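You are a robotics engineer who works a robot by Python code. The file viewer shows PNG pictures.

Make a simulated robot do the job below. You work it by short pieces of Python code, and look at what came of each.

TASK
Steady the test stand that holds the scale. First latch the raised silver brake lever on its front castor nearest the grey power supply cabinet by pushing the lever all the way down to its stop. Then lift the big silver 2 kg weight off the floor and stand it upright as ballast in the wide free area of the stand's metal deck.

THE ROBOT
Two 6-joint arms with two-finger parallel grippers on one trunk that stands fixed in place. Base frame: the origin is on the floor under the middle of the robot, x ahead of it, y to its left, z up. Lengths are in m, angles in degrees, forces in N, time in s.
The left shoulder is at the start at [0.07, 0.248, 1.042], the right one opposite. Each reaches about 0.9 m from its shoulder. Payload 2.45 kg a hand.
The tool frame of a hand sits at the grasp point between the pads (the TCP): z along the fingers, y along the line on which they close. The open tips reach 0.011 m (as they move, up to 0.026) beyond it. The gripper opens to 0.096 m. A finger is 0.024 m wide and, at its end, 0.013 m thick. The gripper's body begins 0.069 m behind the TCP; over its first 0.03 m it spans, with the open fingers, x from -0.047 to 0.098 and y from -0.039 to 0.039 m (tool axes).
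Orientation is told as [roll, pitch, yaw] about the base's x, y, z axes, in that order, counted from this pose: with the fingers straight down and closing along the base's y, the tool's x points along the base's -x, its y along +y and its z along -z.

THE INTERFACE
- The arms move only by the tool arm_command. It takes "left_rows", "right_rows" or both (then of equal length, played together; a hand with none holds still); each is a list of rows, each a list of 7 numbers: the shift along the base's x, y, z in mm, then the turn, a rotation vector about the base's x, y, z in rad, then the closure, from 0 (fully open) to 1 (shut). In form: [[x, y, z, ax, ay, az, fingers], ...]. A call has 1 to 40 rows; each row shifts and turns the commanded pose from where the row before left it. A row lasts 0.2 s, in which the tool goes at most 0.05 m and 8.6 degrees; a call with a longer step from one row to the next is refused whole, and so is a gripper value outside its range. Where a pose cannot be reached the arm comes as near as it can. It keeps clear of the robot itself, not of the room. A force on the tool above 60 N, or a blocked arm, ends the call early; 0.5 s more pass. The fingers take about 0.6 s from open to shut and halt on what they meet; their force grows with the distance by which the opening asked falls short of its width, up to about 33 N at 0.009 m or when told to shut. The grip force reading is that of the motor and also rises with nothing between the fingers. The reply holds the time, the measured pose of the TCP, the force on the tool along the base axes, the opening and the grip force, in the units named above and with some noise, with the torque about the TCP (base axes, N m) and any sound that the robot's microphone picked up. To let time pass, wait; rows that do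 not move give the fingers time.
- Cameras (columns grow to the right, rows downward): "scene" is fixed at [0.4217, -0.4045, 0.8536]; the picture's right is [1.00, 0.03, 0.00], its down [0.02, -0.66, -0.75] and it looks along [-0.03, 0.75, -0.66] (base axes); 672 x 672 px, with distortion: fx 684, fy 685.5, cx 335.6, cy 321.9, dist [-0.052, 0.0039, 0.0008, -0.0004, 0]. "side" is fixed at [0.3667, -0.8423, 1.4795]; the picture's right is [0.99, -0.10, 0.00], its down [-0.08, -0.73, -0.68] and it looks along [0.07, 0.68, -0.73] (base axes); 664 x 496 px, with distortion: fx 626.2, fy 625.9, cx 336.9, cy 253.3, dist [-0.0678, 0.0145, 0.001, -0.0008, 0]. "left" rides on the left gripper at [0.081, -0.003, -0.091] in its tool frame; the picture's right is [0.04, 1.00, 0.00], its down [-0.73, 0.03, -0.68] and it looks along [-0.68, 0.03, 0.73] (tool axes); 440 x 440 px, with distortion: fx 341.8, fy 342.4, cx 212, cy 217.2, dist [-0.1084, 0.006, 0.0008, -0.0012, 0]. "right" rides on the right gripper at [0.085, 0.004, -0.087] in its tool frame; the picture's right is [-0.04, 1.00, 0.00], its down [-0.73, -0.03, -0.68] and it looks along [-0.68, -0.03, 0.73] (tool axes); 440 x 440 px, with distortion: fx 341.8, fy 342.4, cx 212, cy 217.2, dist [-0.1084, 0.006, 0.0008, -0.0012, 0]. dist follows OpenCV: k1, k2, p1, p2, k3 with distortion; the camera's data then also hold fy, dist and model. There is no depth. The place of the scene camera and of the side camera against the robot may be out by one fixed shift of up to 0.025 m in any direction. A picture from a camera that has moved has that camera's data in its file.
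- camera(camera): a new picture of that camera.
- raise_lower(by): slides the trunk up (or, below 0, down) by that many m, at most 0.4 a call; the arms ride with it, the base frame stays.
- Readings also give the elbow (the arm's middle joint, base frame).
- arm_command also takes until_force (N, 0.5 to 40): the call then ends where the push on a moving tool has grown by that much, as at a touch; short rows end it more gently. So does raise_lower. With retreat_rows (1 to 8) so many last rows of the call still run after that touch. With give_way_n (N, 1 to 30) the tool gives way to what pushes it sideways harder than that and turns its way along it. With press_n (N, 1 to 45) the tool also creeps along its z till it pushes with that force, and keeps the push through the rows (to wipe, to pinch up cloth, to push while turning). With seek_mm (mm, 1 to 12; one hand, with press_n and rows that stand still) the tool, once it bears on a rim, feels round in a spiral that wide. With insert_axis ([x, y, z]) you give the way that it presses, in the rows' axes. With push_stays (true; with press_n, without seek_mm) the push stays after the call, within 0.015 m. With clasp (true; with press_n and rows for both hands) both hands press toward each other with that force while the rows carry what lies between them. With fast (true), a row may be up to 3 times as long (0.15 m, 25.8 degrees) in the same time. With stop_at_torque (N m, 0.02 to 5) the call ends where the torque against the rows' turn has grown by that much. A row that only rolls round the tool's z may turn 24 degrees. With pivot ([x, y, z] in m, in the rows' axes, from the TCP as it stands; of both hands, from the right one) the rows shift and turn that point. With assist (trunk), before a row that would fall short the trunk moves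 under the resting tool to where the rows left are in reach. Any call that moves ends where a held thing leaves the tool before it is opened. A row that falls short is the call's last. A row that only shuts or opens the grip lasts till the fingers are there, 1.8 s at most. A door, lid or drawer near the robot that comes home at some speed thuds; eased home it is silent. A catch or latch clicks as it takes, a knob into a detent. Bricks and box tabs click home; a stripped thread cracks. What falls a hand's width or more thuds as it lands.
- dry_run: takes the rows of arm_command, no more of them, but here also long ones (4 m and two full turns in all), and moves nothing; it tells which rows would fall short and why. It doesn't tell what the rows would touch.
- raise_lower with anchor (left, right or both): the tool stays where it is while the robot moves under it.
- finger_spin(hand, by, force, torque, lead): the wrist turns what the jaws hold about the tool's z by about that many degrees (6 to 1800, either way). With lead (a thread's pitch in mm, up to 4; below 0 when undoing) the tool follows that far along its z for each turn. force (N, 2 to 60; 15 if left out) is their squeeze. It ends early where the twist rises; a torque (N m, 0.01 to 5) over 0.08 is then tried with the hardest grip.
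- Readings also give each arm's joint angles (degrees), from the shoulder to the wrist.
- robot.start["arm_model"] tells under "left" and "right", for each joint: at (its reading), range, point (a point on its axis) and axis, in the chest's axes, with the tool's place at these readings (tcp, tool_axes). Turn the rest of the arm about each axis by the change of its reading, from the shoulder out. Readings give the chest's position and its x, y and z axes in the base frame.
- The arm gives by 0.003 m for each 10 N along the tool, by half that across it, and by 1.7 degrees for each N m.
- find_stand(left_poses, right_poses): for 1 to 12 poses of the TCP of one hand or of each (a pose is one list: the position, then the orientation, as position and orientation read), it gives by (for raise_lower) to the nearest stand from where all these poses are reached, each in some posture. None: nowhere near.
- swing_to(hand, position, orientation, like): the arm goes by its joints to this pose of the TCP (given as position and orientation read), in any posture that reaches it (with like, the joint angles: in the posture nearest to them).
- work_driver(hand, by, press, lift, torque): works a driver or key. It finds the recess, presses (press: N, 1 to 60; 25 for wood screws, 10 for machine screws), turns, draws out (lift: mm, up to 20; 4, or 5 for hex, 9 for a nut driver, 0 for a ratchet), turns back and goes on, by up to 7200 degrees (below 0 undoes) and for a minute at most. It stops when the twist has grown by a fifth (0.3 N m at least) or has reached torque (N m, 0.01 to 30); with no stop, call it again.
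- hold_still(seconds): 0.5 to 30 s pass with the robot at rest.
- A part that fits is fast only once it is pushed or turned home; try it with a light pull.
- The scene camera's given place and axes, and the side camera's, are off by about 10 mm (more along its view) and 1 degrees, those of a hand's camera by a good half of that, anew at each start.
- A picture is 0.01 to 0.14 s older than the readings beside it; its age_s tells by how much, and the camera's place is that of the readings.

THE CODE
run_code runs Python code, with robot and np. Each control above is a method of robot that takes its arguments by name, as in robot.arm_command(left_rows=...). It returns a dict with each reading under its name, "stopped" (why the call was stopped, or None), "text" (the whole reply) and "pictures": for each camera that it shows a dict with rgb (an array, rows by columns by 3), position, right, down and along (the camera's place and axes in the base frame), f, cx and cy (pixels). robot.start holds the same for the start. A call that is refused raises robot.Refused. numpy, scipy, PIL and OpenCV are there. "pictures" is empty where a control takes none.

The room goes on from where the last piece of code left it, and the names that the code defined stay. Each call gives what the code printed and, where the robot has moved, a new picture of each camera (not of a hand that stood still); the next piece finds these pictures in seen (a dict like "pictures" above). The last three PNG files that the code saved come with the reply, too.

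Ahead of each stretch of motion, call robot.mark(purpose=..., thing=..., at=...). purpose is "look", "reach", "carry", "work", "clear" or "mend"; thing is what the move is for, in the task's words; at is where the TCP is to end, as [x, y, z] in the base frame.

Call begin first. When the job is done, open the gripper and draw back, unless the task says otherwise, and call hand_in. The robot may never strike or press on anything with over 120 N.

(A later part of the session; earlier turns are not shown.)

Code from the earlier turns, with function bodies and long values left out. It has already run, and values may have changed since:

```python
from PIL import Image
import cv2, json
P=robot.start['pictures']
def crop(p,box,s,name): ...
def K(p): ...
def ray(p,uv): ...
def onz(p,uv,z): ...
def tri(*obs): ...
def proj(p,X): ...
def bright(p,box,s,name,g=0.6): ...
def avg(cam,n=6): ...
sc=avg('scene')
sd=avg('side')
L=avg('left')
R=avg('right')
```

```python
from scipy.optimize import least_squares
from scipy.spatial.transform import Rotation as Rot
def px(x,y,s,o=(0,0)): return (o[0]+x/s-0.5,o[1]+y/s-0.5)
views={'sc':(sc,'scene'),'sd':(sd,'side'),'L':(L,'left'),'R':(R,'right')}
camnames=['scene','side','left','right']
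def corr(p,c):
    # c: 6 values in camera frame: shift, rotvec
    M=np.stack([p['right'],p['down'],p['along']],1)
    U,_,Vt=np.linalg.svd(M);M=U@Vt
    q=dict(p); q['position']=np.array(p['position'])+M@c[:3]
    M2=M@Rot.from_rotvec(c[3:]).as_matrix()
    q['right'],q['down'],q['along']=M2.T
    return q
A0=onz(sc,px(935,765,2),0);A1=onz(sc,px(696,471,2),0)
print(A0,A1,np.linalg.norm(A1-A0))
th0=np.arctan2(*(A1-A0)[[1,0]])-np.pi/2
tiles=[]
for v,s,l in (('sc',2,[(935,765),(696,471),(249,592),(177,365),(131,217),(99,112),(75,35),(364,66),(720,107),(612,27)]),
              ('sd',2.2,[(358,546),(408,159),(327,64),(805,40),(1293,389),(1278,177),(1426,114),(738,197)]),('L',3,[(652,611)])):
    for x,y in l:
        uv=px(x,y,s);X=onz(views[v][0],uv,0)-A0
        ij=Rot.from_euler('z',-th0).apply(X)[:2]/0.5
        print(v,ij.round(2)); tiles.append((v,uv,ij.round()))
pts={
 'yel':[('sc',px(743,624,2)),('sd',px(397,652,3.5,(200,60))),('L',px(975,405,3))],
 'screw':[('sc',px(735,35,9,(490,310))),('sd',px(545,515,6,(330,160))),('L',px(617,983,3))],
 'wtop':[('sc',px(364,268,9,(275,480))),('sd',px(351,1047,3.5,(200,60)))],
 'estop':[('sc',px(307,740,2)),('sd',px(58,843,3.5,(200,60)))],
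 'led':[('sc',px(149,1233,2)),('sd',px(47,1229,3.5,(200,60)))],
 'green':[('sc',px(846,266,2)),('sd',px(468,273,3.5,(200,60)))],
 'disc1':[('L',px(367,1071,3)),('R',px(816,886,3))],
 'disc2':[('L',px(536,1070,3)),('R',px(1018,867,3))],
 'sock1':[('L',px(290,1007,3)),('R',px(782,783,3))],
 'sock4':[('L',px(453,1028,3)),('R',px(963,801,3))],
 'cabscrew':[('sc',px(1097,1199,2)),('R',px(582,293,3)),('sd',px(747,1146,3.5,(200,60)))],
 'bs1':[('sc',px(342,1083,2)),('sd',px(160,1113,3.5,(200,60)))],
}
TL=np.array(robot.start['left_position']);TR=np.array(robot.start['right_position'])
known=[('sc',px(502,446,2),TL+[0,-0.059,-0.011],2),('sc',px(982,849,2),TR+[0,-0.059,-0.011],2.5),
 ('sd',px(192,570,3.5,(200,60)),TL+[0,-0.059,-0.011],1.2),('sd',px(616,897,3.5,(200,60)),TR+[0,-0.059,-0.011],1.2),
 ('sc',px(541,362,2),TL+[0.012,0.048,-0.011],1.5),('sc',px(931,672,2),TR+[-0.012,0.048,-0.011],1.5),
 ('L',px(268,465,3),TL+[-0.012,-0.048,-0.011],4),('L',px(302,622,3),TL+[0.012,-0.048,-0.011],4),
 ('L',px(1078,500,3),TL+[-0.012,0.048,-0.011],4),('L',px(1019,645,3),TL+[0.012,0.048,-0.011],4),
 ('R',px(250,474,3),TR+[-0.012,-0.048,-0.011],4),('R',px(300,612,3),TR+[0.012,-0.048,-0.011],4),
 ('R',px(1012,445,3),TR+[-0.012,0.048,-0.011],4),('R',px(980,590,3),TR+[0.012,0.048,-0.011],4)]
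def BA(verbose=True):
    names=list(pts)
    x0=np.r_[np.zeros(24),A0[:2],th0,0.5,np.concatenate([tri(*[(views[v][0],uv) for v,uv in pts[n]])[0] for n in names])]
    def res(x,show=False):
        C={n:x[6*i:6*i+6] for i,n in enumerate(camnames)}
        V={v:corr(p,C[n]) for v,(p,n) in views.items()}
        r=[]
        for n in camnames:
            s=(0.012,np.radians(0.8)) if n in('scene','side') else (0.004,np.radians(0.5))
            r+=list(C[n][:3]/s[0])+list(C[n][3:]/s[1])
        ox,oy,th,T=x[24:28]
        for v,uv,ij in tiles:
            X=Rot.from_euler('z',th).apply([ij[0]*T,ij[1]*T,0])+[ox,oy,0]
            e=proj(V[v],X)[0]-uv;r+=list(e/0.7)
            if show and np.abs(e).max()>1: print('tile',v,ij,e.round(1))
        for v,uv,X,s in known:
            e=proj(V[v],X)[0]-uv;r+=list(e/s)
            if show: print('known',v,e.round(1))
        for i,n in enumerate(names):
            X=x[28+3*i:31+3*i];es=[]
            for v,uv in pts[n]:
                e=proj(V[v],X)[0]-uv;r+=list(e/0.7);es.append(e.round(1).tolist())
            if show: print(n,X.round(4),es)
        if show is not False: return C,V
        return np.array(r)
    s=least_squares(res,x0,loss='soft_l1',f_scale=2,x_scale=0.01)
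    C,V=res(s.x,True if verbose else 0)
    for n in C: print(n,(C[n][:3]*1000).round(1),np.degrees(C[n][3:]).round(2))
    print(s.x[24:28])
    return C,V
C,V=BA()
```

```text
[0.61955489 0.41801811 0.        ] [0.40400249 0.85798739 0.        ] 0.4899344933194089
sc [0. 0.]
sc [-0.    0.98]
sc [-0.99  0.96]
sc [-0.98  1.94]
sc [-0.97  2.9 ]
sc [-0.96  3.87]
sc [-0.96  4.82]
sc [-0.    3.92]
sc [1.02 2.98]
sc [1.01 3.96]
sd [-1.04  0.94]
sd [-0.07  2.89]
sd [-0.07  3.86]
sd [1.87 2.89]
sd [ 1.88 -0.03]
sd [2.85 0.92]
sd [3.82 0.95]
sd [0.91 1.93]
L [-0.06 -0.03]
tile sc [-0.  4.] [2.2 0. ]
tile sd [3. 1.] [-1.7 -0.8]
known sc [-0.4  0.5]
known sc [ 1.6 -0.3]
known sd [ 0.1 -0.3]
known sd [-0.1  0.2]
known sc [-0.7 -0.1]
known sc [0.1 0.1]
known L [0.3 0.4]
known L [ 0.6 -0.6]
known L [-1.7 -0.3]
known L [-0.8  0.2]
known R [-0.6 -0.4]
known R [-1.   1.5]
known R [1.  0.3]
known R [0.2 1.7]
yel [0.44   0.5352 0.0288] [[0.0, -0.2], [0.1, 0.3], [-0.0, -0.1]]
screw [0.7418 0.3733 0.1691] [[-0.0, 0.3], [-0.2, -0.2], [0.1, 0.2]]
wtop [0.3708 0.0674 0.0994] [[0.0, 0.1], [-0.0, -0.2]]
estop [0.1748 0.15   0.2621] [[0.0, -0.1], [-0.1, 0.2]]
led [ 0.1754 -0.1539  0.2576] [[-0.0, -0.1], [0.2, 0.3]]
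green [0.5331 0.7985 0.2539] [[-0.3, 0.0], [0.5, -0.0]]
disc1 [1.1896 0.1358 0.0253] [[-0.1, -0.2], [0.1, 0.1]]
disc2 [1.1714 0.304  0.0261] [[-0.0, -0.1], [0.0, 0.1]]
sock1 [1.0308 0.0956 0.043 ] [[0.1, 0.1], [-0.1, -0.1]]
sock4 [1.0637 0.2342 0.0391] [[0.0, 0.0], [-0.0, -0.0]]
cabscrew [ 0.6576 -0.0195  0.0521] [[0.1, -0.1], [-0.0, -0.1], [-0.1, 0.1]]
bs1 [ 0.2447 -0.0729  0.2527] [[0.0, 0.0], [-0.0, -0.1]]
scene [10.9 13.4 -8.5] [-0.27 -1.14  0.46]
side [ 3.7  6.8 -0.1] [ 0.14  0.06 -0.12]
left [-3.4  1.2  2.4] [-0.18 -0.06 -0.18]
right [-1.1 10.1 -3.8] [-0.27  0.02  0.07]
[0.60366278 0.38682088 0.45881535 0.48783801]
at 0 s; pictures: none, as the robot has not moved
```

```python
S=lambda x,y:(V['sc'],px(x,y,9,(490,310)))
Lf=lambda x,y:(V['L'],px(x,y,9,(160,220)))
print('A',tri(S(462,497),Lf(195,618)))
print('B',tri(S(655,405),Lf(275,690)))
for z in (0.08,0.09,0.10,0.11):
    print(z,[onz(*S(*q),z)[:2].round(3).tolist() for q in [(265,355),(410,445),(462,497),(615,425),(620,385),(520,345)]])
    print('  ',[onz(*Lf(*q),z)[:2].round(3).tolist() for q in [(330,460),(215,595),(215,635),(275,690),(320,672)]])
for z in (0.155,0.16,0.165):
    print('deck',z,[onz(*Lf(*q),z)[:2].round(3).tolist() for q in [(333,487),(322,890),(890,503)]],[onz(*S(*q),z)[:2].round(3).tolist() for q in [(420,125),(890,133)]])
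# front face of rail: intersect with x plane
def onx(p,uv,x,i=0):
    o,d=ray(p,uv); return o+d*(x-o[i])/d[i]
print([onx(*Lf(*q),0.615).round(3).tolist() for q in [(340,265),(578,270),(575,455),(335,450),(333,487)]])
print([onx(*S(*q),0.355,1).round(3).tolist() for q in [(800,133),(800,175),(800,255),(800,342)]])
# cable projection: sample rays in one view & show in others
cab={'black':{'sc':[px(*q,2) for q in [(1160,997),(1100,935),(1045,895),(1036,865),(1050,805),(1078,735),(1095,685),(1115,657),(1145,638)]],
              'L':[px(*q,3) for q in [(240,773),(340,742),(410,700),(450,687),(490,700),(520,745),(532,800),(542,860),(560,925),(590,985),(625,1030)]]},
     'thin':{'L':[px(*q,3) for q in [(302,627),(370,647),(430,682),(480,728),(530,795),(560,830),(600,846),(700,860),(850,860),(1100,865)]],
             'R':[px(*q,3) for q in [(270,495),(400,375),(550,270),(700,203),(850,170),(1000,168),(1150,187),(1318,232)]],
             'sc':[px(*q,2) for q in [(1133,1145),(1090,1161),(1040,1148),(1005,1095),(988,1020),(978,930),(972,852)]]},
     'redwhite':{'sc':[px(*q,2) for q in [(1195,910),(1150,868),(1118,835),(1112,790),(1118,725),(1135,665),(1165,615),(1200,578),(1232,560)]],
              'L':[px(*q,3) for q in [(210,843),(330,825),(430,800),(480,778),(515,785),(532,850),(548,925),(580,1000),(630,1065),(670,1120)]]}}
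def dense(l,n=30):
    l=np.array(l);return np.concatenate([np.linspace(a,b,n,endpoint=False) for a,b in zip(l[:-1],l[1:])])
def curve(c,a,b):
    out=[]
    D=dense(c[b])
    for uv in c[a]:
        best=min((tri((V[a],uv),(V[b],tuple(w))) for w in D),key=lambda t:t[1][0])
        out.append(best[0]);print('   ',best[0].round(3),best[1][0])
    return np.array(out)
print('black');cb=curve(cab['black'],'sc','L')
print('rw');crw=curve(cab['redwhite'],'sc','L')
print('thin');ct=curve(cab['thin'],'R','sc')
print('thin');ct2=curve(cab['thin'],'L','R')
```

```text
A (array([0.7006, 0.3263, 0.1123]), [0.005, 0.005])
B (array([0.734 , 0.3442, 0.1112]), [0.0001, 0.0001])
0.08 [[0.679, 0.388], [0.701, 0.365], [0.708, 0.353], [0.739, 0.371], [0.742, 0.382], [0.726, 0.392]]
   [[0.698, 0.354], [0.745, 0.33], [0.76, 0.33], [0.78, 0.342], [0.773, 0.352]]
0.09 [[0.676, 0.377], [0.698, 0.355], [0.705, 0.343], [0.735, 0.361], [0.738, 0.371], [0.722, 0.381]]
   [[0.685, 0.354], [0.731, 0.331], [0.746, 0.33], [0.765, 0.343], [0.758, 0.353]]
0.1 [[0.673, 0.367], [0.694, 0.345], [0.701, 0.333], [0.731, 0.351], [0.734, 0.361], [0.718, 0.37]]
   [[0.672, 0.354], [0.717, 0.331], [0.731, 0.331], [0.75, 0.344], [0.743, 0.353]]
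0.11 [[0.67, 0.356], [0.691, 0.335], [0.698, 0.323], [0.727, 0.341], [0.73, 0.35], [0.714, 0.36]]
   [[0.66, 0.354], [0.703, 0.332], [0.717, 0.332], [0.736, 0.344], [0.729, 0.353]]
deck 0.155 [[0.61, 0.356], [0.737, 0.355], [0.61, 0.449]] [[0.69, 0.366], [0.769, 0.366]]
deck 0.16 [[0.603, 0.356], [0.728, 0.355], [0.603, 0.447]] [[0.688, 0.36], [0.767, 0.36]]
deck 0.165 [[0.597, 0.356], [0.72, 0.356], [0.597, 0.446]] [[0.686, 0.355], [0.764, 0.354]]
[[0.615, 0.355, 0.101], [0.615, 0.398, 0.101], [0.615, 0.397, 0.143], [0.615, 0.356, 0.143], [0.615, 0.356, 0.151]]
[[0.75, 0.355, 0.164], [0.752, 0.355, 0.155], [0.756, 0.355, 0.137], [0.76, 0.355, 0.116]]
black
    [ 0.786  0.237 -0.111] 0.0002
    [ 0.729  0.254 -0.052] 0.0001
    [0.665 0.222 0.038] 0.0
    [0.671 0.275 0.008] 0.0
    [0.682 0.309 0.041] 0.0001
    [0.696 0.324 0.103] 0.0001
    [0.703 0.336 0.144] 0.0
    [0.717 0.347 0.163] 0.0003
    [0.739 0.358 0.173] 0.0001
rw
    [ 0.797  0.255 -0.018] 0.0
    [0.762 0.279 0.002] 0.0
    [0.734 0.291 0.027] 0.0001
    [0.727 0.31  0.058] 0.0001
    [0.724 0.325 0.114] 0.0004
    [0.731 0.341 0.161] 0.0003
    [0.752 0.364 0.191] 0.0002
    [0.779 0.387 0.208] 0.0
    [0.805 0.401 0.214] 0.0001
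thin
    [ 0.536 -0.041  0.398] 0.0011
    [ 0.62  -0.073  0.202] 0.0001
    [ 0.618 -0.026  0.121] 0.0001
    [0.619 0.037 0.048] 0.0
    [0.618 0.111 0.009] 0.0
    [0.618 0.185 0.008] 0.0
    [0.613 0.244 0.047] 0.0001
    [ 0.673  0.424 -0.123] 0.0287
thin
    [0.617 0.176 0.011] 0.0002
    [0.616 0.221 0.027] 0.0002
    [0.615 0.261 0.055] 0.0001
    [0.615 0.293 0.089] 0.0005
    [0.624 0.311 0.107] 0.019
    [0.63  0.32  0.114] 0.0313
    [0.637 0.334 0.11 ] 0.0413
    [0.652 0.373 0.091] 0.0623
    [0.666 0.433 0.062] 0.0938
    [0.618 0.475 0.105] 0.152
at 0 s; pictures: none, as the robot has not moved
```

```python
D=lambda x,y:(V['sd'],px(x,y,3.5,(200,60)))
S2=lambda x,y:(V['sc'],px(x,y,2))
print('scale feet',onz(*D(612,385),0.164).round(3),onz(*D(850,365),0.164).round(3),onz(*S2(1220,385),0.164).round(3))
print('deck corners',onz(*D(490,103),0.164).round(3),onz(*D(1103,550),0.164).round(3))
print('upright',onz(*S2(1225,657),0.16).round(3),onz(*S2(1277,657),0.16).round(3))
print('adapter',tri(S2(1140,1000),D(727,988)),tri(S2(1128,1140),D(732,1080)))
for z in (0.55,0.6,0.65): print('cab',z,onz(*D(832,640),z).round(3),onz(*D(955,1070),z).round(3))
print('table',onz(V['sd'],(442,463),0.75),onz(V['sd'],(90,494),0.75))
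W=lambda x,y:(V['sc'],px(x,y,9,(275,480)))
print('weight base front',onz(*W(385,822),0).round(4))
for z in (0.095,0.1,0.105,0.11):
    c=onz(*W(364,268),z);print(z,c.round(4),'knob',np.linalg.norm(onz(*W(174,295),z-0.005)-onz(*W(554,285),z-0.005)).round(4),'body',np.linalg.norm(onz(*W(162,420),z-.028)-onz(*W(583,405),z-.028)).round(4),'shoulder z',onx(*W(375,580),c[1]-0.031,1).round(4))
AM=robot.start['arm_model']
def fk(hand,q,chest):
    m=AM[hand];Rm=np.eye(3);t=np.zeros(3);P_=[]
    for i in range(7):
        p=np.array(m['point'][i]);a=np.array(m['axis'][i]);P_.append(Rm@p+t)
        Ri=Rot.from_rotvec(a*np.radians(q[i]-m['at'][i])).as_matrix()
        t=t+Rm@(p-Ri@p);Rm=Rm@Ri
    return Rm@np.array(m['tcp'])+t+chest,Rm@np.array(m['tool_axes']).T,np.array(P_)+chest
R0=np.diag([-1.,1,-1])
def ori(rpy): return Rot.from_euler('xyz',rpy,degrees=True).as_matrix()@R0
def rpy(M): return Rot.from_matrix(M@R0).as_euler('xyz',degrees=True)
def ik(hand,p,M,cz,q0=None):
    idx=[0,1,3,4,5,6];m=AM[hand];q0=np.array(m['at'] if q0 is None else q0,float);chest=np.array([0.0045,0.0034,cz])
    rg=np.array(m['range'])[idx]
    def f(x):
        q=np.zeros(7);q[idx]=x;a,b,_=fk(hand,q,chest)
        return np.r_[a-p,0.2*Rot.from_matrix(b@M.T).as_rotvec()]
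    s=least_squares(f,np.clip(q0[idx],rg[:,0]+.1,rg[:,1]-.1),bounds=(rg[:,0],rg[:,1]))
    q=np.zeros(7);q[idx]=s.x;J=fk(hand,q,chest)[2]
    return q.round(1),round(float(np.linalg.norm(s.fun)),4),J[3].round(3),J[5].round(3)
def frame(z,xhint):
    z=np.array(z,float);z/=np.linalg.norm(z);x=np.array(xhint,float);x-=z*(x@z);x/=np.linalg.norm(x);return np.stack([x,np.cross(z,x),z],1)
Mp=frame([np.tan(np.radians(20)),np.tan(np.radians(15)),-1],[-0.3,-1,0]);print(rpy(Mp))
for cz in (0.642,0.6,0.55):
    print(cz)
    print(' press',ik('left',np.array([0.71,0.335,0.08])-0.026*Mp[:,2],Mp,cz))
    print(' pick',ik('left',[0.37,0.067,0.055],ori([0,-40,-75]),cz))
    print(' place',ik('left',[0.75,0.55,0.22],ori([0,-40,20]),cz))
    print(' right',ik('right',[0.45,-0.2,0.43],ori([0,0,0]),cz))
```

```text
scale feet [0.661 0.732 0.164] [0.89  0.74  0.164] [0.895 0.739 0.164]
deck corners [0.598 1.225 0.164] [1.055 0.468 0.164]
upright [0.801 0.353 0.16 ] [0.84  0.354 0.16 ]
adapter (array([ 0.6034, -0.0883,  0.3622]), [0.0002, 0.0002]) (array([ 0.6075, -0.114 ,  0.296 ]), [0.0008, 0.0008])
cab 0.55 [0.67  0.021 0.55 ] [ 0.668 -0.278  0.55 ]
cab 0.6 [ 0.654 -0.026  0.6  ] [ 0.652 -0.308  0.6  ]
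cab 0.65 [ 0.638 -0.073  0.65 ] [ 0.636 -0.339  0.65 ]
table [ 0.53253169 -0.53411658  0.75      ] [ 0.11134282 -0.5313992   0.75      ]
weight base front [0.372  0.0372 0.    ]
0.095 [0.3704 0.0704 0.095 ] knob 0.054 body 0.0607 shoulder z [0.3728 0.0394 0.0643]
0.1 [0.3708 0.0671 0.1   ] knob 0.0537 body 0.0603 shoulder z [0.3733 0.0361 0.0699]
0.105 [0.3713 0.0639 0.105 ] knob 0.0533 body 0.0599 shoulder z [0.3737 0.0329 0.0754]
0.11 [0.3717 0.0607 0.11  ] knob 0.053 body 0.0595 shoulder z [0.3741 0.0297 0.081 ]
[-16.04825758 -18.52179021  78.5218685 ]
0.642
 press (array([ 77. ,   2.5,   0. ,  42.4, 137.8,  19. , -68.1]), 0.0, array([0.43 , 0.267, 0.53 ]), array([0.633, 0.278, 0.292]))
 pick (array([ 74.4,  -8.5,   0. ,  96.1, -47.1,  50.1, -27. ]), 0.0, array([0.421, 0.194, 0.514]), array([0.336, 0.195, 0.213]))
 place (array([ 84.5,  23.8,   0. ,  41.3,  46.1,  -5.6, -47.4]), 0.0, array([0.41 , 0.402, 0.581]), array([0.625, 0.505, 0.378]))
 right (array([142.9, -11.7,   0. , 123.8,  27. , -20.8, -18.4]), 0.0, array([ 0.316, -0.17 ,  0.918]), array([ 0.45 , -0.2  ,  0.637]))
0.6
 press (array([ 85.1,   2.7,   0. ,  53.4, 130.6,  17.1, -61. ]), 0.0, array([0.442, 0.268, 0.54 ]), array([0.633, 0.278, 0.292]))
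 pick (array([ 80.6,  -9.7,   0. , 104.4, -45.4,  52.5, -28. ]), 0.0, array([0.431, 0.187, 0.511]), array([0.336, 0.195, 0.213]))
 place (array([ 92.5,  25.1,   0. ,  49.9,  41.5,  -3.7, -46. ]), 0.0, array([0.412, 0.409, 0.586]), array([0.625, 0.505, 0.378]))
 right (array([149.1, -11.7,   0. , 123.5,  22.3, -27. , -14.1]), 0.0, array([ 0.285, -0.171,  0.901]), array([ 0.45 , -0.2  ,  0.637]))
0.55
 press (array([ 93.4,   2.9,   0. ,  62.8, 126.8,  16.6, -57.5]), 0.0, array([0.447, 0.269, 0.543]), array([0.633, 0.278, 0.292]))
 pick (array([ 88. , -11.3,   0. , 113.3, -44.4,  54.9, -27.8]), 0.0, array([0.438, 0.176, 0.508]), array([0.336, 0.195, 0.213]))
 place (array([100.7,  26.4,   0. ,  56.9,   3.7,  -3.2, -11.3]), 0.0, array([0.407, 0.417, 0.584]), array([0.625, 0.505, 0.378]))
 right (array([155.8, -11.3,   0. , 121.9,  18. , -35.1, -10.3]), 0.0, array([ 0.249, -0.173,  0.874]), array([ 0.45 , -0.2  ,  0.637]))
at 0 s; pictures: none, as the robot has not moved
```

```python
from scipy.spatial.transform import Slerp
from scipy.interpolate import PchipInterpolator
def ease(n):
    t=np.arange(1,n+1)/n; return 0.35*t+0.65*(3*t*t-2*t**3)
def path(ps,Ms,n,ts=None):
    ps=np.array(ps,float)
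    if ts is None:
        ts=np.r_[0,np.cumsum(np.linalg.norm(np.diff(ps,axis=0),axis=1))];ts/=ts[-1]
    s=np.clip(ease(n),0,1)
    return PchipInterpolator(ts,ps)(s),Slerp(ts,Rot.from_matrix(np.array(Ms)))(s).as_matrix()
def rows(p0,M0,Pp,Mm,g):
    g=np.broadcast_to(g,len(Pp));out=[]
    for p,M,c in zip(Pp,Mm,g):
        out.append([*((p-p0)*1000),*Rot.from_matrix(M@M0.T).as_rotvec(),float(c)]);p0,M0=p,M
    a=np.array(out);print('max step',np.linalg.norm(a[:,:3],axis=1).max().round(1),np.degrees(np.linalg.norm(a[:,3:6],axis=1).max()).round(1))
    return a.tolist()
def sim(hand,Pp,Mm,cz,q):
    for p,M,c in zip(Pp,Mm,np.broadcast_to(cz,len(Pp))):
        q,e,el,w=ik(hand,p,M,c,q);print(np.round(p,3),round(float(c),2),q,e,el)
    return q
Mp=frame([np.tan(np.radians(18)),np.tan(np.radians(17)),-1],[-0.1,-1,0]);print(rpy(Mp),Mp.round(2))
tip=np.array([0.712,0.335,0.11]);pre=tip-Mp[:,2]*(0.026+0.10);print(pre)
ML0=ori(robot.start['left_orientation']);MR0=ori(robot.start['right_orientation'])
mid=np.array([0.45,0.335,0.35]);Mmid=frame([np.tan(np.radians(18)),np.tan(np.radians(20)),-1],[-0.7,-1,0])
P1,M1=path([TL,mid],[ML0,Mmid],10)
q=sim('left',P1,M1,1.042,None)
q=sim('left',[mid]*5,[Mmid]*5,np.linspace(0.96,0.642,5),q)
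P2,M2=path([mid,pre],[Mmid,Mp],9)
q=sim('left',P2,M2,0.642,q)
park=np.array([0.47,-0.22,0.42])
P3,M3=path([TR,park],[MR0,MR0],10)
q=sim('right',P3,M3,1.042,None)
q=sim('right',[park]*5,[MR0]*5,np.linspace(0.96,0.642,5),q)
```

```text
[-17.10747492 -17.15473014  89.47658925] [[-0.01 -0.95  0.3 ]
 [-0.96  0.1   0.28]
 [-0.29 -0.28 -0.91]]
[0.67461228 0.29982031 0.22506758]
[0.291 0.368 0.377] 1.04 [ 67.4  17.2   0.   92.7 -14.7  26.2   0.5] 0.0 [0.391 0.361 0.878]
[0.305 0.365 0.374] 1.04 [ 67.4  16.    0.   91.7 -12.1  27.4   4. ] 0.0 [0.393 0.354 0.877]
[0.323 0.361 0.371] 1.04 [67.3 14.3  0.  90.3 -8.3 28.8  8.1] 0.0 [0.395 0.343 0.875]
[0.344 0.357 0.368] 1.04 [67.  12.3  0.  88.3 -3.1 29.9 12.2] 0.0 [0.397 0.33  0.873]
[0.366 0.352 0.364] 1.04 [66.7 10.1  0.  85.8  3.1 30.7 15.8] 0.0 [0.399 0.316 0.869]
[0.388 0.348 0.36 ] 1.04 [66.1  7.8  0.  82.7 10.4 31.  18.5] 0.0 [0.399 0.301 0.865]
[0.409 0.344 0.357] 1.04 [65.5  5.7  0.  79.2 18.2 30.9 19.9] 0.0 [0.399 0.288 0.861]
[0.427 0.34  0.354] 1.04 [64.7  4.   0.  75.6 25.9 30.6 19.9] 0.0 [0.397 0.276 0.856]
[0.441 0.337 0.351] 1.04 [64.   2.7  0.  72.3 32.7 30.3 19. ] 0.0 [0.395 0.268 0.852]
[0.45  0.335 0.35 ] 1.04 [63.4  1.9  0.  70.  37.3 30.1 18. ] 0.0 [0.393 0.263 0.848]
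[0.45  0.335 0.35 ] 0.96 [76.7  2.4  0.  89.9 31.4 35.8 24.3] 0.0 [0.429 0.266 0.846]
[0.45  0.335 0.35 ] 0.88 [ 88.7   3.    0.  104.9  29.6  38.7  25.8] 0.0 [0.445 0.27  0.844]
[0.45  0.335 0.35 ] 0.8 [100.9   3.7   0.  116.9  30.2  39.1  24.5] 0.0 [0.445 0.274 0.844]
[0.45  0.335 0.35 ] 0.72 [113.7   4.6   0.  126.3  33.7  36.8  19.9] 0.0 [0.426 0.28  0.846]
[0.45  0.335 0.35 ] 0.64 [127.6   5.3   0.  132.8  42.1  31.9   9.9] 0.0 [0.385 0.284 0.848]
[0.464 0.333 0.342] 0.64 [126.2   4.5   0.  129.8  43.5  30.1  10.8] 0.0 [0.39  0.279 0.841]
[0.486 0.329 0.33 ] 0.64 [123.9   3.4   0.  124.9  46.3  27.4  11.5] 0.0 [0.398 0.272 0.828]
[0.514 0.325 0.314] 0.64 [120.9   2.3   0.  118.4  51.1  24.3  11. ] 0.0 [0.408 0.264 0.811]
[0.546 0.32  0.297] 0.64 [117.3   1.3   0.  110.8  58.7  21.2   8.1] 0.0 [0.418 0.258 0.789]
[0.579 0.315 0.278] 0.64 [113.4   0.5   0.  102.4  69.7  18.6   1.7] 0.0 [0.427 0.253 0.765]
[0.611 0.31  0.261] 0.64 [ 1.094e+02 -1.000e-01  0.000e+00  9.370e+01  8.380e+01  1.700e+01
 -8.000e+00] 0.0 [0.435 0.249 0.74 ]
[0.639 0.305 0.245] 0.64 [105.4  -0.5   0.   85.4  98.6  16.8 -19.1] 0.0 [0.441 0.246 0.715]
[0.661 0.302 0.233] 0.64 [102.1  -0.8   0.   78.2 110.8  17.6 -28.5] 0.0 [0.444 0.245 0.693]
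[0.675 0.3   0.225] 0.64 [ 99.8  -0.9   0.   73.4 118.   18.5 -34. ] 0.0 [0.446 0.244 0.678]
[ 0.534 -0.002  0.421] 1.04 [ 67.  -22.5   0.   39.1 -16.7 -30.9  35.3] 0.0 [ 0.379 -0.102  0.879]
[ 0.528 -0.021  0.421] 1.04 [ 69.7 -21.4   0.   45.7 -16.2 -26.5  34.7] 0.0 [ 0.388 -0.109  0.893]
[ 0.521 -0.046  0.421] 1.04 [ 72.1 -19.8   0.   52.4 -15.9 -21.8  33.7] 0.0 [ 0.398 -0.119  0.905]
[ 0.513 -0.074  0.421] 1.04 [ 74.1 -17.6   0.   58.5 -15.9 -17.2  32.1] 0.0 [ 0.407 -0.132  0.916]
[ 0.504 -0.105  0.42 ] 1.04 [ 75.7 -15.1   0.   63.9 -16.2 -13.   30.4] 0.0 [ 0.415 -0.148  0.924]
[ 0.495 -0.135  0.42 ] 1.04 [ 76.8 -12.3   0.   68.4 -16.9  -9.4  28.6] 0.0 [ 0.421 -0.166  0.929]
[ 0.487 -0.163  0.42 ] 1.04 [ 77.5  -9.4   0.   71.9 -18.   -6.4  27. ] 0.0 [ 0.426 -0.185  0.933]
[ 0.479 -0.188  0.42 ] 1.04 [ 77.9  -6.7   0.   74.4 -19.3  -4.1  25.8] 0.0 [ 0.429 -0.202  0.935]
[ 0.474 -0.208  0.42 ] 1.04 [ 78.2  -4.5   0.   76.2 -20.8  -2.5  25.1] 0.0 [ 0.431 -0.217  0.936]
[ 0.47 -0.22  0.42] 1.04 [ 78.3  -3.1   0.   77.1 -22.1  -1.6  25. ] 0.0 [ 0.432 -0.226  0.937]
[ 0.47 -0.22  0.42] 0.96 [91.2 -3.7  0.  92.7 -5.3  1.2  9. ] 0.0 [ 0.446 -0.222  0.938]
[ 0.47 -0.22  0.42] 0.88 [103.3  -4.5   0.  104.  -66.    1.2  70.3] 0.0 [ 0.442 -0.217  0.938]
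[ 0.47 -0.22  0.42] 0.8 [ 115.5   -5.2    0.   112.4 -145.5    4.   150.1] 0.0 [ 0.421 -0.213  0.935]
[ 0.47 -0.22  0.42] 0.72 [ 127.7   -5.8    0.   117.8 -160.5   10.7  165.3] 0.0 [ 0.384 -0.209  0.927]
[ 0.47 -0.22  0.42] 0.64 [ 139.9   -6.4    0.   120.6 -164.    19.6  168.9] 0.0037 [ 0.334 -0.205  0.909]
at 0 s; pictures: none, as the robot has not moved
```

```python
np.set_printoptions(suppress=True)
park=np.array([0.52,-0.14,0.42])
P3,M3=path([TR,park],[MR0,MR0],10)
q=sim('right',P3[1::2],M3[1::2],1.042,None)
q=sim('right',[park]*5,[MR0]*5,np.linspace(0.96,0.642,5),q)
rl=rows(TL,ML0,P1,M1,np.linspace(0.15,1,10));rr=rows(TR,MR0,P3,M3,0)
print(robot.dry_run(left_rows=rl,right_rows=rr)['text'])
print(robot.find_stand(left_poses=[[*pre,*rpy(Mp)],[*(tip-0.026*Mp[:,2]-[0,0,0.035]),*rpy(Mp)],[0.371,0.067,0.055,0,-40,-75],[0.75,0.55,0.22,0,-40,0]])['text'])
```

```text
[ 0.535 -0.01   0.421] 1.04 [ 67.7 -21.9   0.   40.5 -16.2 -29.9  34.4] 0.0 [ 0.382 -0.106  0.882]
[ 0.531 -0.045  0.421] 1.04 [ 71.  -19.4   0.   48.7 -15.  -24.3  32. ] 0.0 [ 0.396 -0.122  0.899]
[ 0.527 -0.084  0.42 ] 1.04 [ 73.4 -16.2   0.   55.4 -13.6 -19.4  28.3] 0.0 [ 0.408 -0.142  0.911]
[ 0.522 -0.119  0.42 ] 1.04 [ 74.8 -13.1   0.   59.9 -12.2 -15.9  24.2] 0.0 [ 0.416 -0.161  0.918]
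[ 0.52 -0.14  0.42] 1.04 [ 75.5 -11.1   0.   62.1 -11.1 -14.2  21.4] 0.0 [ 0.42  -0.174  0.921]
[ 0.52 -0.14  0.42] 0.96 [ 89.5 -13.2   0.   79.3  -0.2 -10.4  13.3] 0.0 [ 0.436 -0.161  0.927]
[ 0.52 -0.14  0.42] 0.88 [101.9 -15.3   0.   91.1  16.8 -11.1  -1.7] 0.0 [ 0.431 -0.147  0.926]
[ 0.52 -0.14  0.42] 0.8 [113.9 -17.3   0.   99.4  27.3 -15.4 -10.7] 0.0 [ 0.411 -0.135  0.919]
[ 0.52 -0.14  0.42] 0.72 [125.5 -18.9   0.  104.6  29.8 -22.4 -12.5] 0.0 [ 0.377 -0.125  0.904]
[ 0.52 -0.14  0.42] 0.64 [136.5 -19.6   0.  106.8  28.1 -31.4 -10.9] 0.0 [ 0.336 -0.121  0.878]
max step 22.8 8.0
max step 19.9 0.0
every row is in reach
by: -0.5
at 0 s; pictures: scene, side
```

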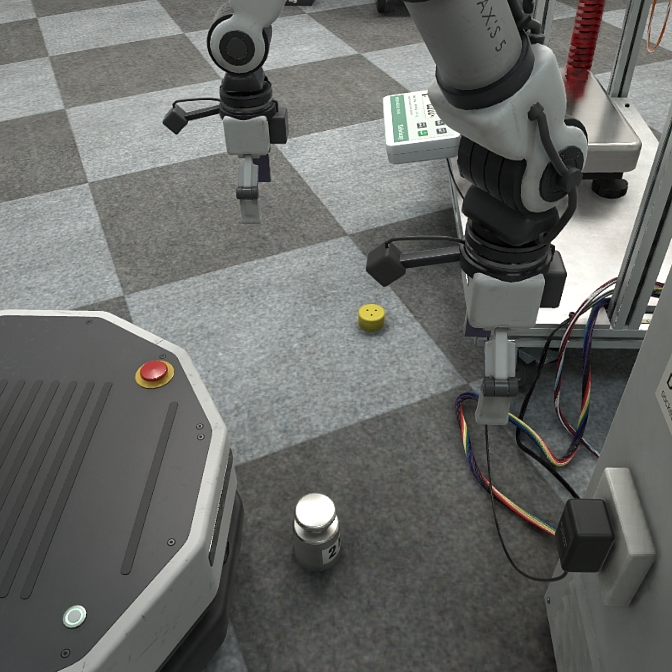

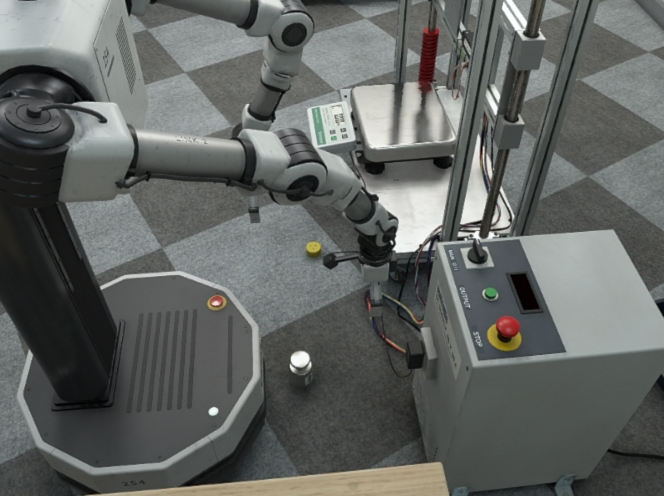

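```python
park=np.array([0.315,-0.235,0.43]);Mpark=ori([0,28,0])
P3,M3=path([TR,park],[MR0,Mpark],10)
q=sim('right',P3[1::2],M3[1::2],1.042,None)
q=sim('right',[park]*6,[Mpark]*6,np.linspace(0.96,0.56,6),q)
rr=rows(TR,MR0,P3,M3,0)
print(robot.dry_run(left_rows=rl,right_rows=rr)['text'])
for p in [[*pre,*rpy(Mp)],[*(tip-0.026*Mp[:,2]-[0,0,0.035]),*rpy(Mp)],[0.371,0.067,0.055,0,-40,-75],[0.75,0.55,0.22,0,-40,0],[0.74,0.54,0.22,0,-45,5],[0.74,0.54,0.22,0,-40,5]]:
    print(np.round(p,2),robot.find_stand(left_poses=[p])['text'],ik('left',np.array(p[:3]),ori(p[3:]),0.642)[:2])
```

```text
[ 0.507 -0.023  0.422] 1.04 [ 70.9 -21.6   0.   49.1 -11.9 -27.5  31.5] 0.0 [ 0.391 -0.108  0.9  ]
[ 0.456 -0.08   0.424] 1.04 [ 75.6 -18.    0.   64.6  -3.2 -21.8  20.9] 0.0 [ 0.41  -0.13   0.925]
[ 0.397 -0.144  0.427] 1.04 [ 77.4 -12.2   0.   76.    3.2 -19.2   9. ] 0.0 [ 0.423 -0.167  0.933]
[ 0.346 -0.201  0.429] 1.04 [ 77.1  -5.7   0.   82.7   3.3 -18.8   2.5] 0.0 [ 0.429 -0.209  0.93 ]
[ 0.315 -0.235  0.43 ] 1.04 [ 76.4  -1.4   0.   85.3   0.9 -19.2   0.6] 0.0 [ 0.429 -0.237  0.925]
[ 0.315 -0.235  0.43 ] 0.96 [ 88.9  -1.8   0.  101.    2.7 -16.1  -0.9] 0.0 [ 0.446 -0.235  0.923]
[ 0.315 -0.235  0.43 ] 0.88 [101.1  -2.2   0.  113.1   4.8 -16.3  -2.8] 0.0 [ 0.445 -0.232  0.923]
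[ 0.315 -0.235  0.43 ] 0.8 [113.8  -2.7   0.  122.3   6.1 -19.8  -4. ] 0.0 [ 0.426 -0.229  0.925]
[ 0.315 -0.235  0.43 ] 0.72 [127.3  -3.2   0.  128.7   6.2 -27.   -4.1] 0.0 [ 0.387 -0.226  0.924]
[ 0.315 -0.235  0.43 ] 0.64 [141.2  -3.4   0.  131.7   5.3 -37.8  -3.6] 0.0 [ 0.329 -0.225  0.914]
[ 0.315 -0.235  0.43 ] 0.56 [154.3  -3.4   0.  131.1   4.2 -51.5  -2.8] 0.0 [ 0.26  -0.225  0.885]
max step 43.5 3.7
every row is in reach
[  0.67   0.3    0.23 -17.11 -17.15  89.48] by: -0.5 (array([ 99.8,  -0.9,   0. ,  73.4, 118. ,  18.5, -34. ]), 0.0)
[  0.7    0.33   0.1  -17.11 -17.15  89.48] by: -0.5 (array([ 73.8,   1.7,   0. ,  35. , 142.4,  25.4, -62.3]), 0.0)
[  0.37   0.07   0.06   0.   -40.   -75.  ] by: -0.4 (array([ 74.4,  -8.5,   0. ,  95.9, -47.2,  50. , -26.8]), 0.0)
[  0.75   0.55   0.22   0.   -40.     0.  ] by: -0.5 (array([  80.3,   27.2,    0. ,   32.3, -118.3,   23.3,  102. ]), 0.0)
[  0.74   0.54   0.22   0.   -45.     5.  ] by: -0.5 (array([ 85.8,  27.1,   0. ,  47.6, -76. ,  17.3,  60.8]), 0.0)
[  0.74   0.54   0.22   0.   -40.     5.  ] by: -0.5 (array([  85.6,   26.6,    0. ,   44.2, -104.1,   15.7,   89. ]), 0.0)
at 0 s; pictures: scene, side
```

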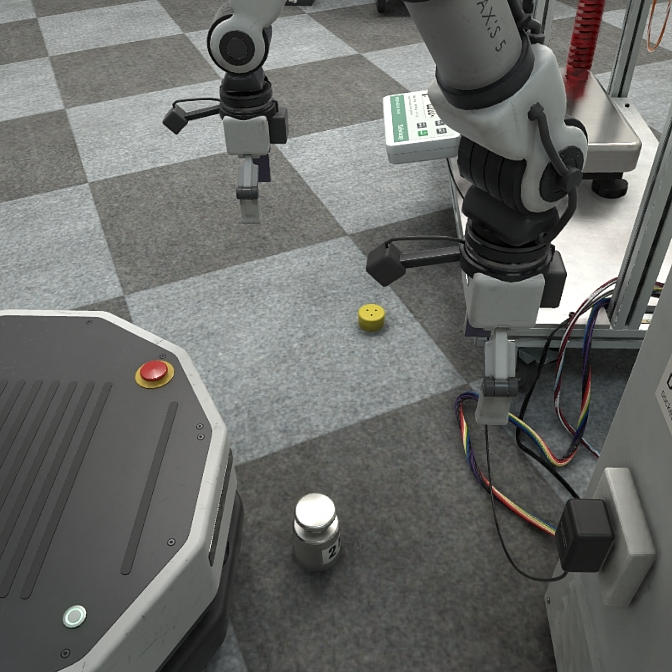

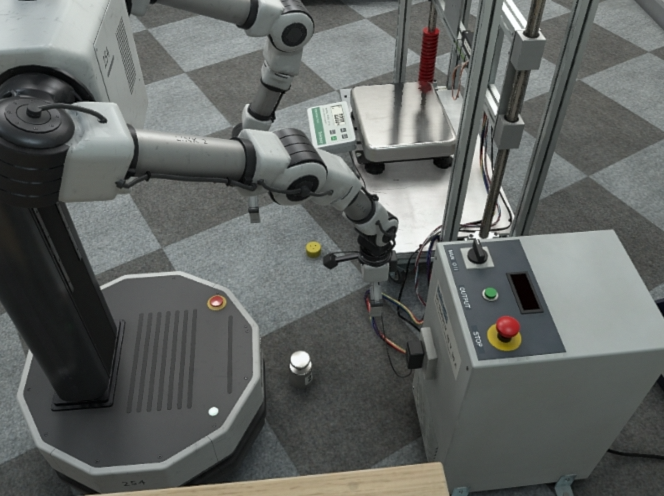

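```python
mid=np.array([0.46,0.33,0.375])
P1,M1=path([TL,mid],[ML0,Mmid],10)
rl=rows(TL,ML0,P1,M1,np.linspace(0.15,1,10))
robot.mark(purpose='reach',thing='silver brake lever on the front castor',at=pre.round(3).tolist())
r=robot.arm_command(left_rows=rl,right_rows=rr);print(r['text'])
if not r['stopped']:
    r=robot.raise_lower(by=-0.4,anchor='both');print(r['text'])
```

```text
max step 23.9 8.0
clock: 2.6
left_position: [0.462, 0.3274, 0.3749]
left_orientation: [-3.5, -25.7, 56.4]
left_ft_force: [0.4, -0.4, -0.6]
left_wrist_torque: [-0.02, -0.01, 0.03]
left_finger_gap: 0.0001
left_grip_force: 24.3
left_joint angles: [68.7, 1.5, 0.0, 76.1, 36.8, 31.4, 18.8]
left_elbow: [0.4089, 0.2602, 0.877]
right_position: [0.3139, -0.235, 0.4324]
right_orientation: [0.2, 27.7, 0.1]
right_ft_force: [0.4, 0.1, -0.6]
right_wrist_torque: [0.01, 0.0, 0.03]
right_finger_gap: 0.0961
right_grip_force: 0.0
right_joint angles: [77.2, -1.8, 0.0, 86.8, 1.6, -17.8, 0.1]
right_elbow: [0.4289, -0.237, 0.9292]
left joints allow a turn about the tool's z of: [190.0, -150.0]
right joints allow a turn about the tool's z of: [170.0, -170.0]
trunk travel left (down, up): [-0.526, 0.314]
chest position: [0.004, -0.0008, 1.042]
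chest axes: [[1.0, 0.0, -0.0039], [0.0, 1.0, -0.0003], [0.0039, 0.0003, 1.0]]
clock: 9.0
left_position: [0.4622, 0.3272, 0.3754]
left_orientation: [-3.5, -25.7, 56.5]
left_ft_force: [0.4, -0.1, 0.2]
left_wrist_torque: [0.01, 0.02, 0.03]
left_finger_gap: 0.0001
left_grip_force: 24.3
left_joint angles: [132.5, 3.7, 0.0, 132.4, 49.0, 27.9, 3.5]
left_elbow: [0.367, 0.2748, 0.8748]
right_position: [0.3143, -0.2348, 0.4327]
right_orientation: [0.1, 27.7, 0.2]
right_ft_force: [0.0, 0.2, -0.1]
right_wrist_torque: [0.04, 0.03, -0.01]
right_finger_gap: 0.0961
right_grip_force: 0.0
right_joint angles: [141.5, -4.2, 0.0, 132.3, 6.8, -36.9, -4.8]
right_elbow: [0.328, -0.2221, 0.9161]
trunk travel left (down, up): [-0.126, 0.714]
chest position: [0.0028, -0.0009, 0.6441]
chest axes: [[1.0, 0.0, -0.0034], [0.0, 1.0, -0.0002], [0.0034, 0.0002, 1.0]]
at 9 s; pictures: scene, right, left, side
```

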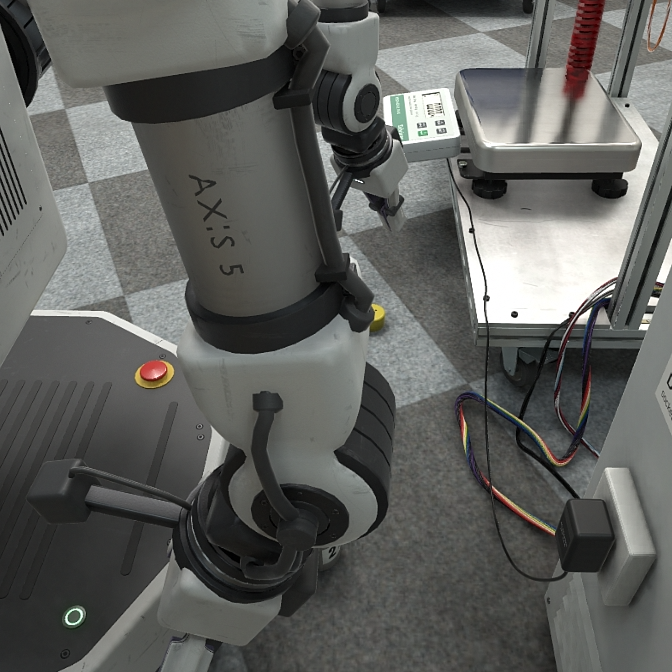

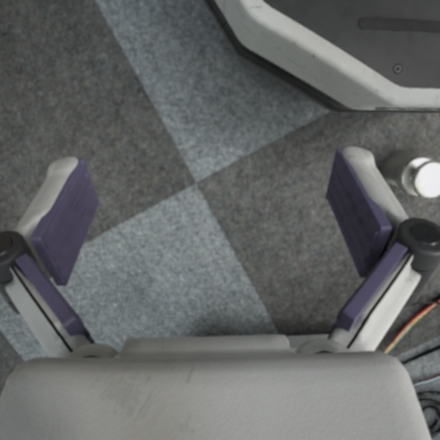

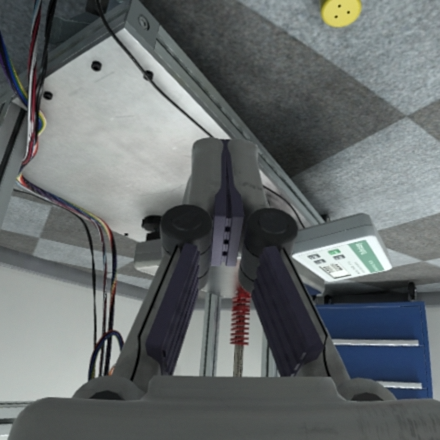

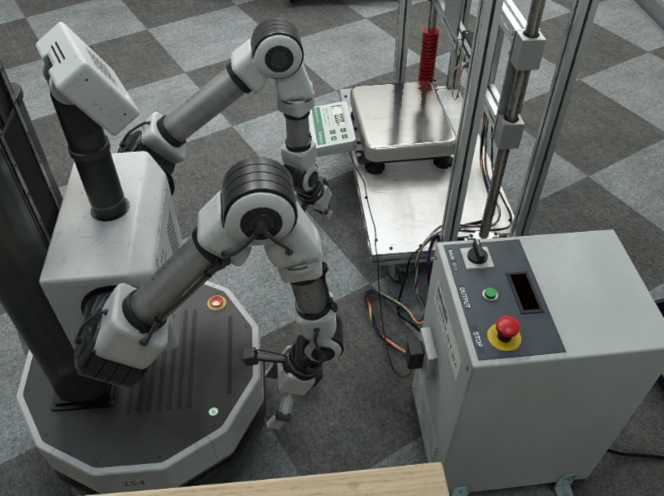

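```python
sc1=avg('scene');L1=avg('left');R1=avg('right');sd1=avg('side')
bright(sc1,(465,290,595,400),8,'a.png')
bright(L1,(0,0,440,300),3,'b.png',0.8)
bright(R1,(140,60,440,260),4,'c.png',0.8)
```

```text
at 9 s; pictures: a.png, b.png, c.png
```

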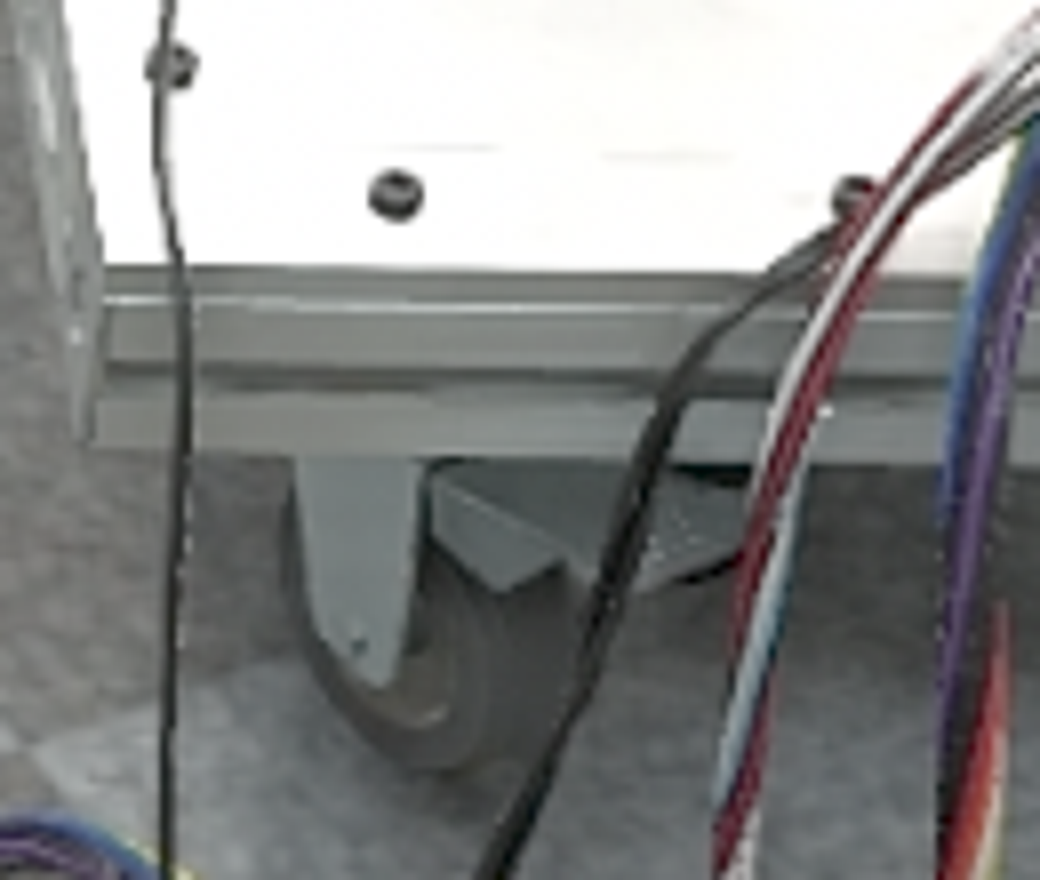

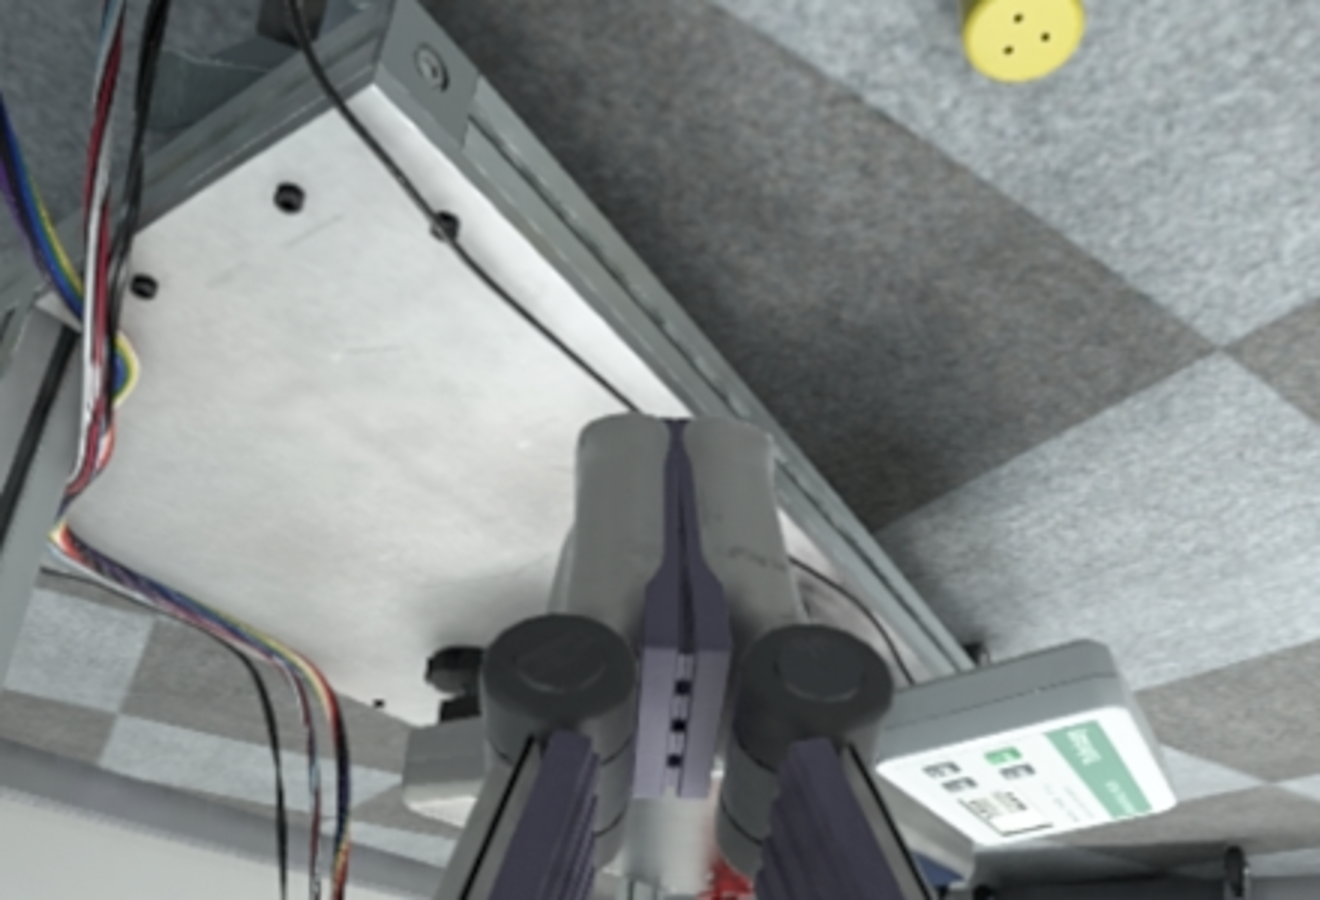

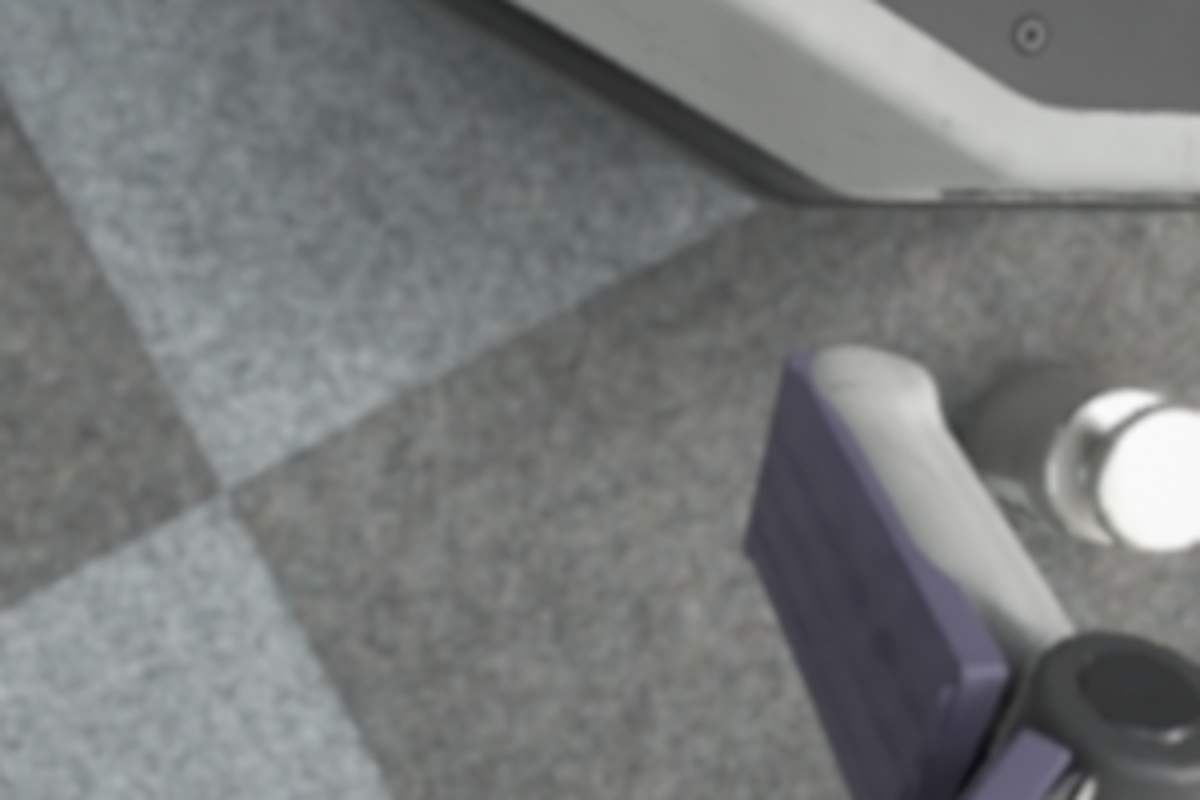

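```python
views['L1']=(L1,'left');views['R1']=(R1,'right')
s8=lambda x,y:px(x,y,8,(465,290))
tiles+= [('L1',px(1221,348,3),np.array([0,1.])),('R1',px(224,494,4,(140,60)),np.array([-1,-1.]))]
pts['yel'].append(('L1',px(1024,35,3)));pts['screw'].append(('L1',px(143,289,3)));pts['green'].append(('L1',px(1002,756,3)))
pts['wtop'].append(('R1',px(1169,479,4,(140,60))));pts['bs1'].append(('R1',px(1030,35,4,(140,60))))
pts['screw2']=[('sc',s8(396,191)),('L',px(623,896,3)),('L1',px(288,200,3))]
pts['corner']=[('sc',s8(104,266)),('L',px(333,487,9,(160,220))),('L1',px(372,85,3))]
pts['bolt']=[('L',px(462,355,9,(160,220))),('L1',px(431,66,3))]
pts['axle']=[('sc',s8(358,648)),('L',px(492,208,9,(160,220)))]
C,V=BA()
print('bend',tri((V['sc'],s8(560,552)),(V['L1'],px(222,68,3))))
print('A',tri((V['sc'],s8(610,605)),(V['L1'],px(150,50,3))))
```

```text
tile sc [-1.  1.] [-0.1 -1.1]
tile sc [-0.  4.] [2.2 0.2]
tile sd [3. 1.] [-1.6 -0.8]
known sc [0.1 1.7]
known sc [ 1.  -0.6]
known sd [0.2 0.3]
known sd [-0.4 -0. ]
known sc [-0.5  1.4]
known sc [-0.3  0.5]
known L [1.9 0.9]
known L [ 1.6 -0.9]
known L [-5.3  0.2]
known L [-3.9 -0.2]
known R [-1.5  0. ]
known R [-1.8  1.9]
known R [-0.4 -0.4]
known R [-0.9  0.9]
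yel [0.4407 0.5399 0.0266] [[0.0, -0.2], [-0.0, 0.1], [0.4, 0.4], [0.0, -0.6]]
screw [0.7445 0.3757 0.168 ] [[0.0, 0.5], [-0.2, -0.2], [-0.2, 0.1], [0.2, 0.3]]
wtop [0.3698 0.0734 0.0904] [[0.1, -0.2], [-0.3, -0.2], [-0.3, 0.0]]
estop [0.1737 0.1498 0.2633] [[0.0, -0.1], [-0.1, 0.2]]
led [ 0.1739 -0.1553  0.2584] [[-0.0, -0.1], [0.1, 0.3]]
green [0.5347 0.7976 0.2574] [[-0.0, -0.0], [0.6, 0.2], [0.2, 0.1]]
disc1 [1.1958 0.1393 0.022 ] [[-0.1, -0.3], [0.1, 0.2]]
disc2 [1.1776 0.3088 0.0236] [[-0.0, -0.0], [0.0, 0.0]]
sock1 [1.0343 0.0986 0.0408] [[0.0, 0.0], [-0.0, -0.0]]
sock4 [1.068  0.2382 0.0372] [[0.0, 0.1], [-0.0, -0.1]]
cabscrew [ 0.6602 -0.0173  0.0455] [[0.1, -0.1], [-0.0, -0.1], [0.0, 0.2]]
bs1 [ 0.2445 -0.0761  0.2562] [[-0.1, 0.4], [0.2, -0.0], [0.3, 0.0]]
screw2 [0.6578 0.376  0.1664] [[0.1, 0.3], [-0.2, 0.4], [0.3, 0.0]]
corner [0.6008 0.3589 0.1626] [[0.1, -0.3], [0.3, 0.3], [-0.0, -0.5]]
bolt [0.6019 0.3791 0.132 ] [[-0.1, -0.2], [-0.0, 0.2]]
axle [0.6727 0.3882 0.0316] [[0.2, -0.3], [-0.2, -0.4]]
scene [  9.5  13.6 -13. ] [-0.2  -1.06  0.49]
side [ 2.6  8.  -8.4] [ 0.21  0.11 -0.06]
left [-3.9  1.5 -0.1] [-0.14  0.26 -0.21]
right [-1.5 10.3 -4. ] [-0.23  0.27  0.37]
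[0.60502628 0.38887103 0.45723361 0.49079108]
bend (array([0.6984, 0.3551, 0.0927]), [0.0005, 0.0005])
A (array([0.7019, 0.329 , 0.1056]), [0.0017, 0.0017])
at 9 s; pictures: none, as the robot has not moved
```

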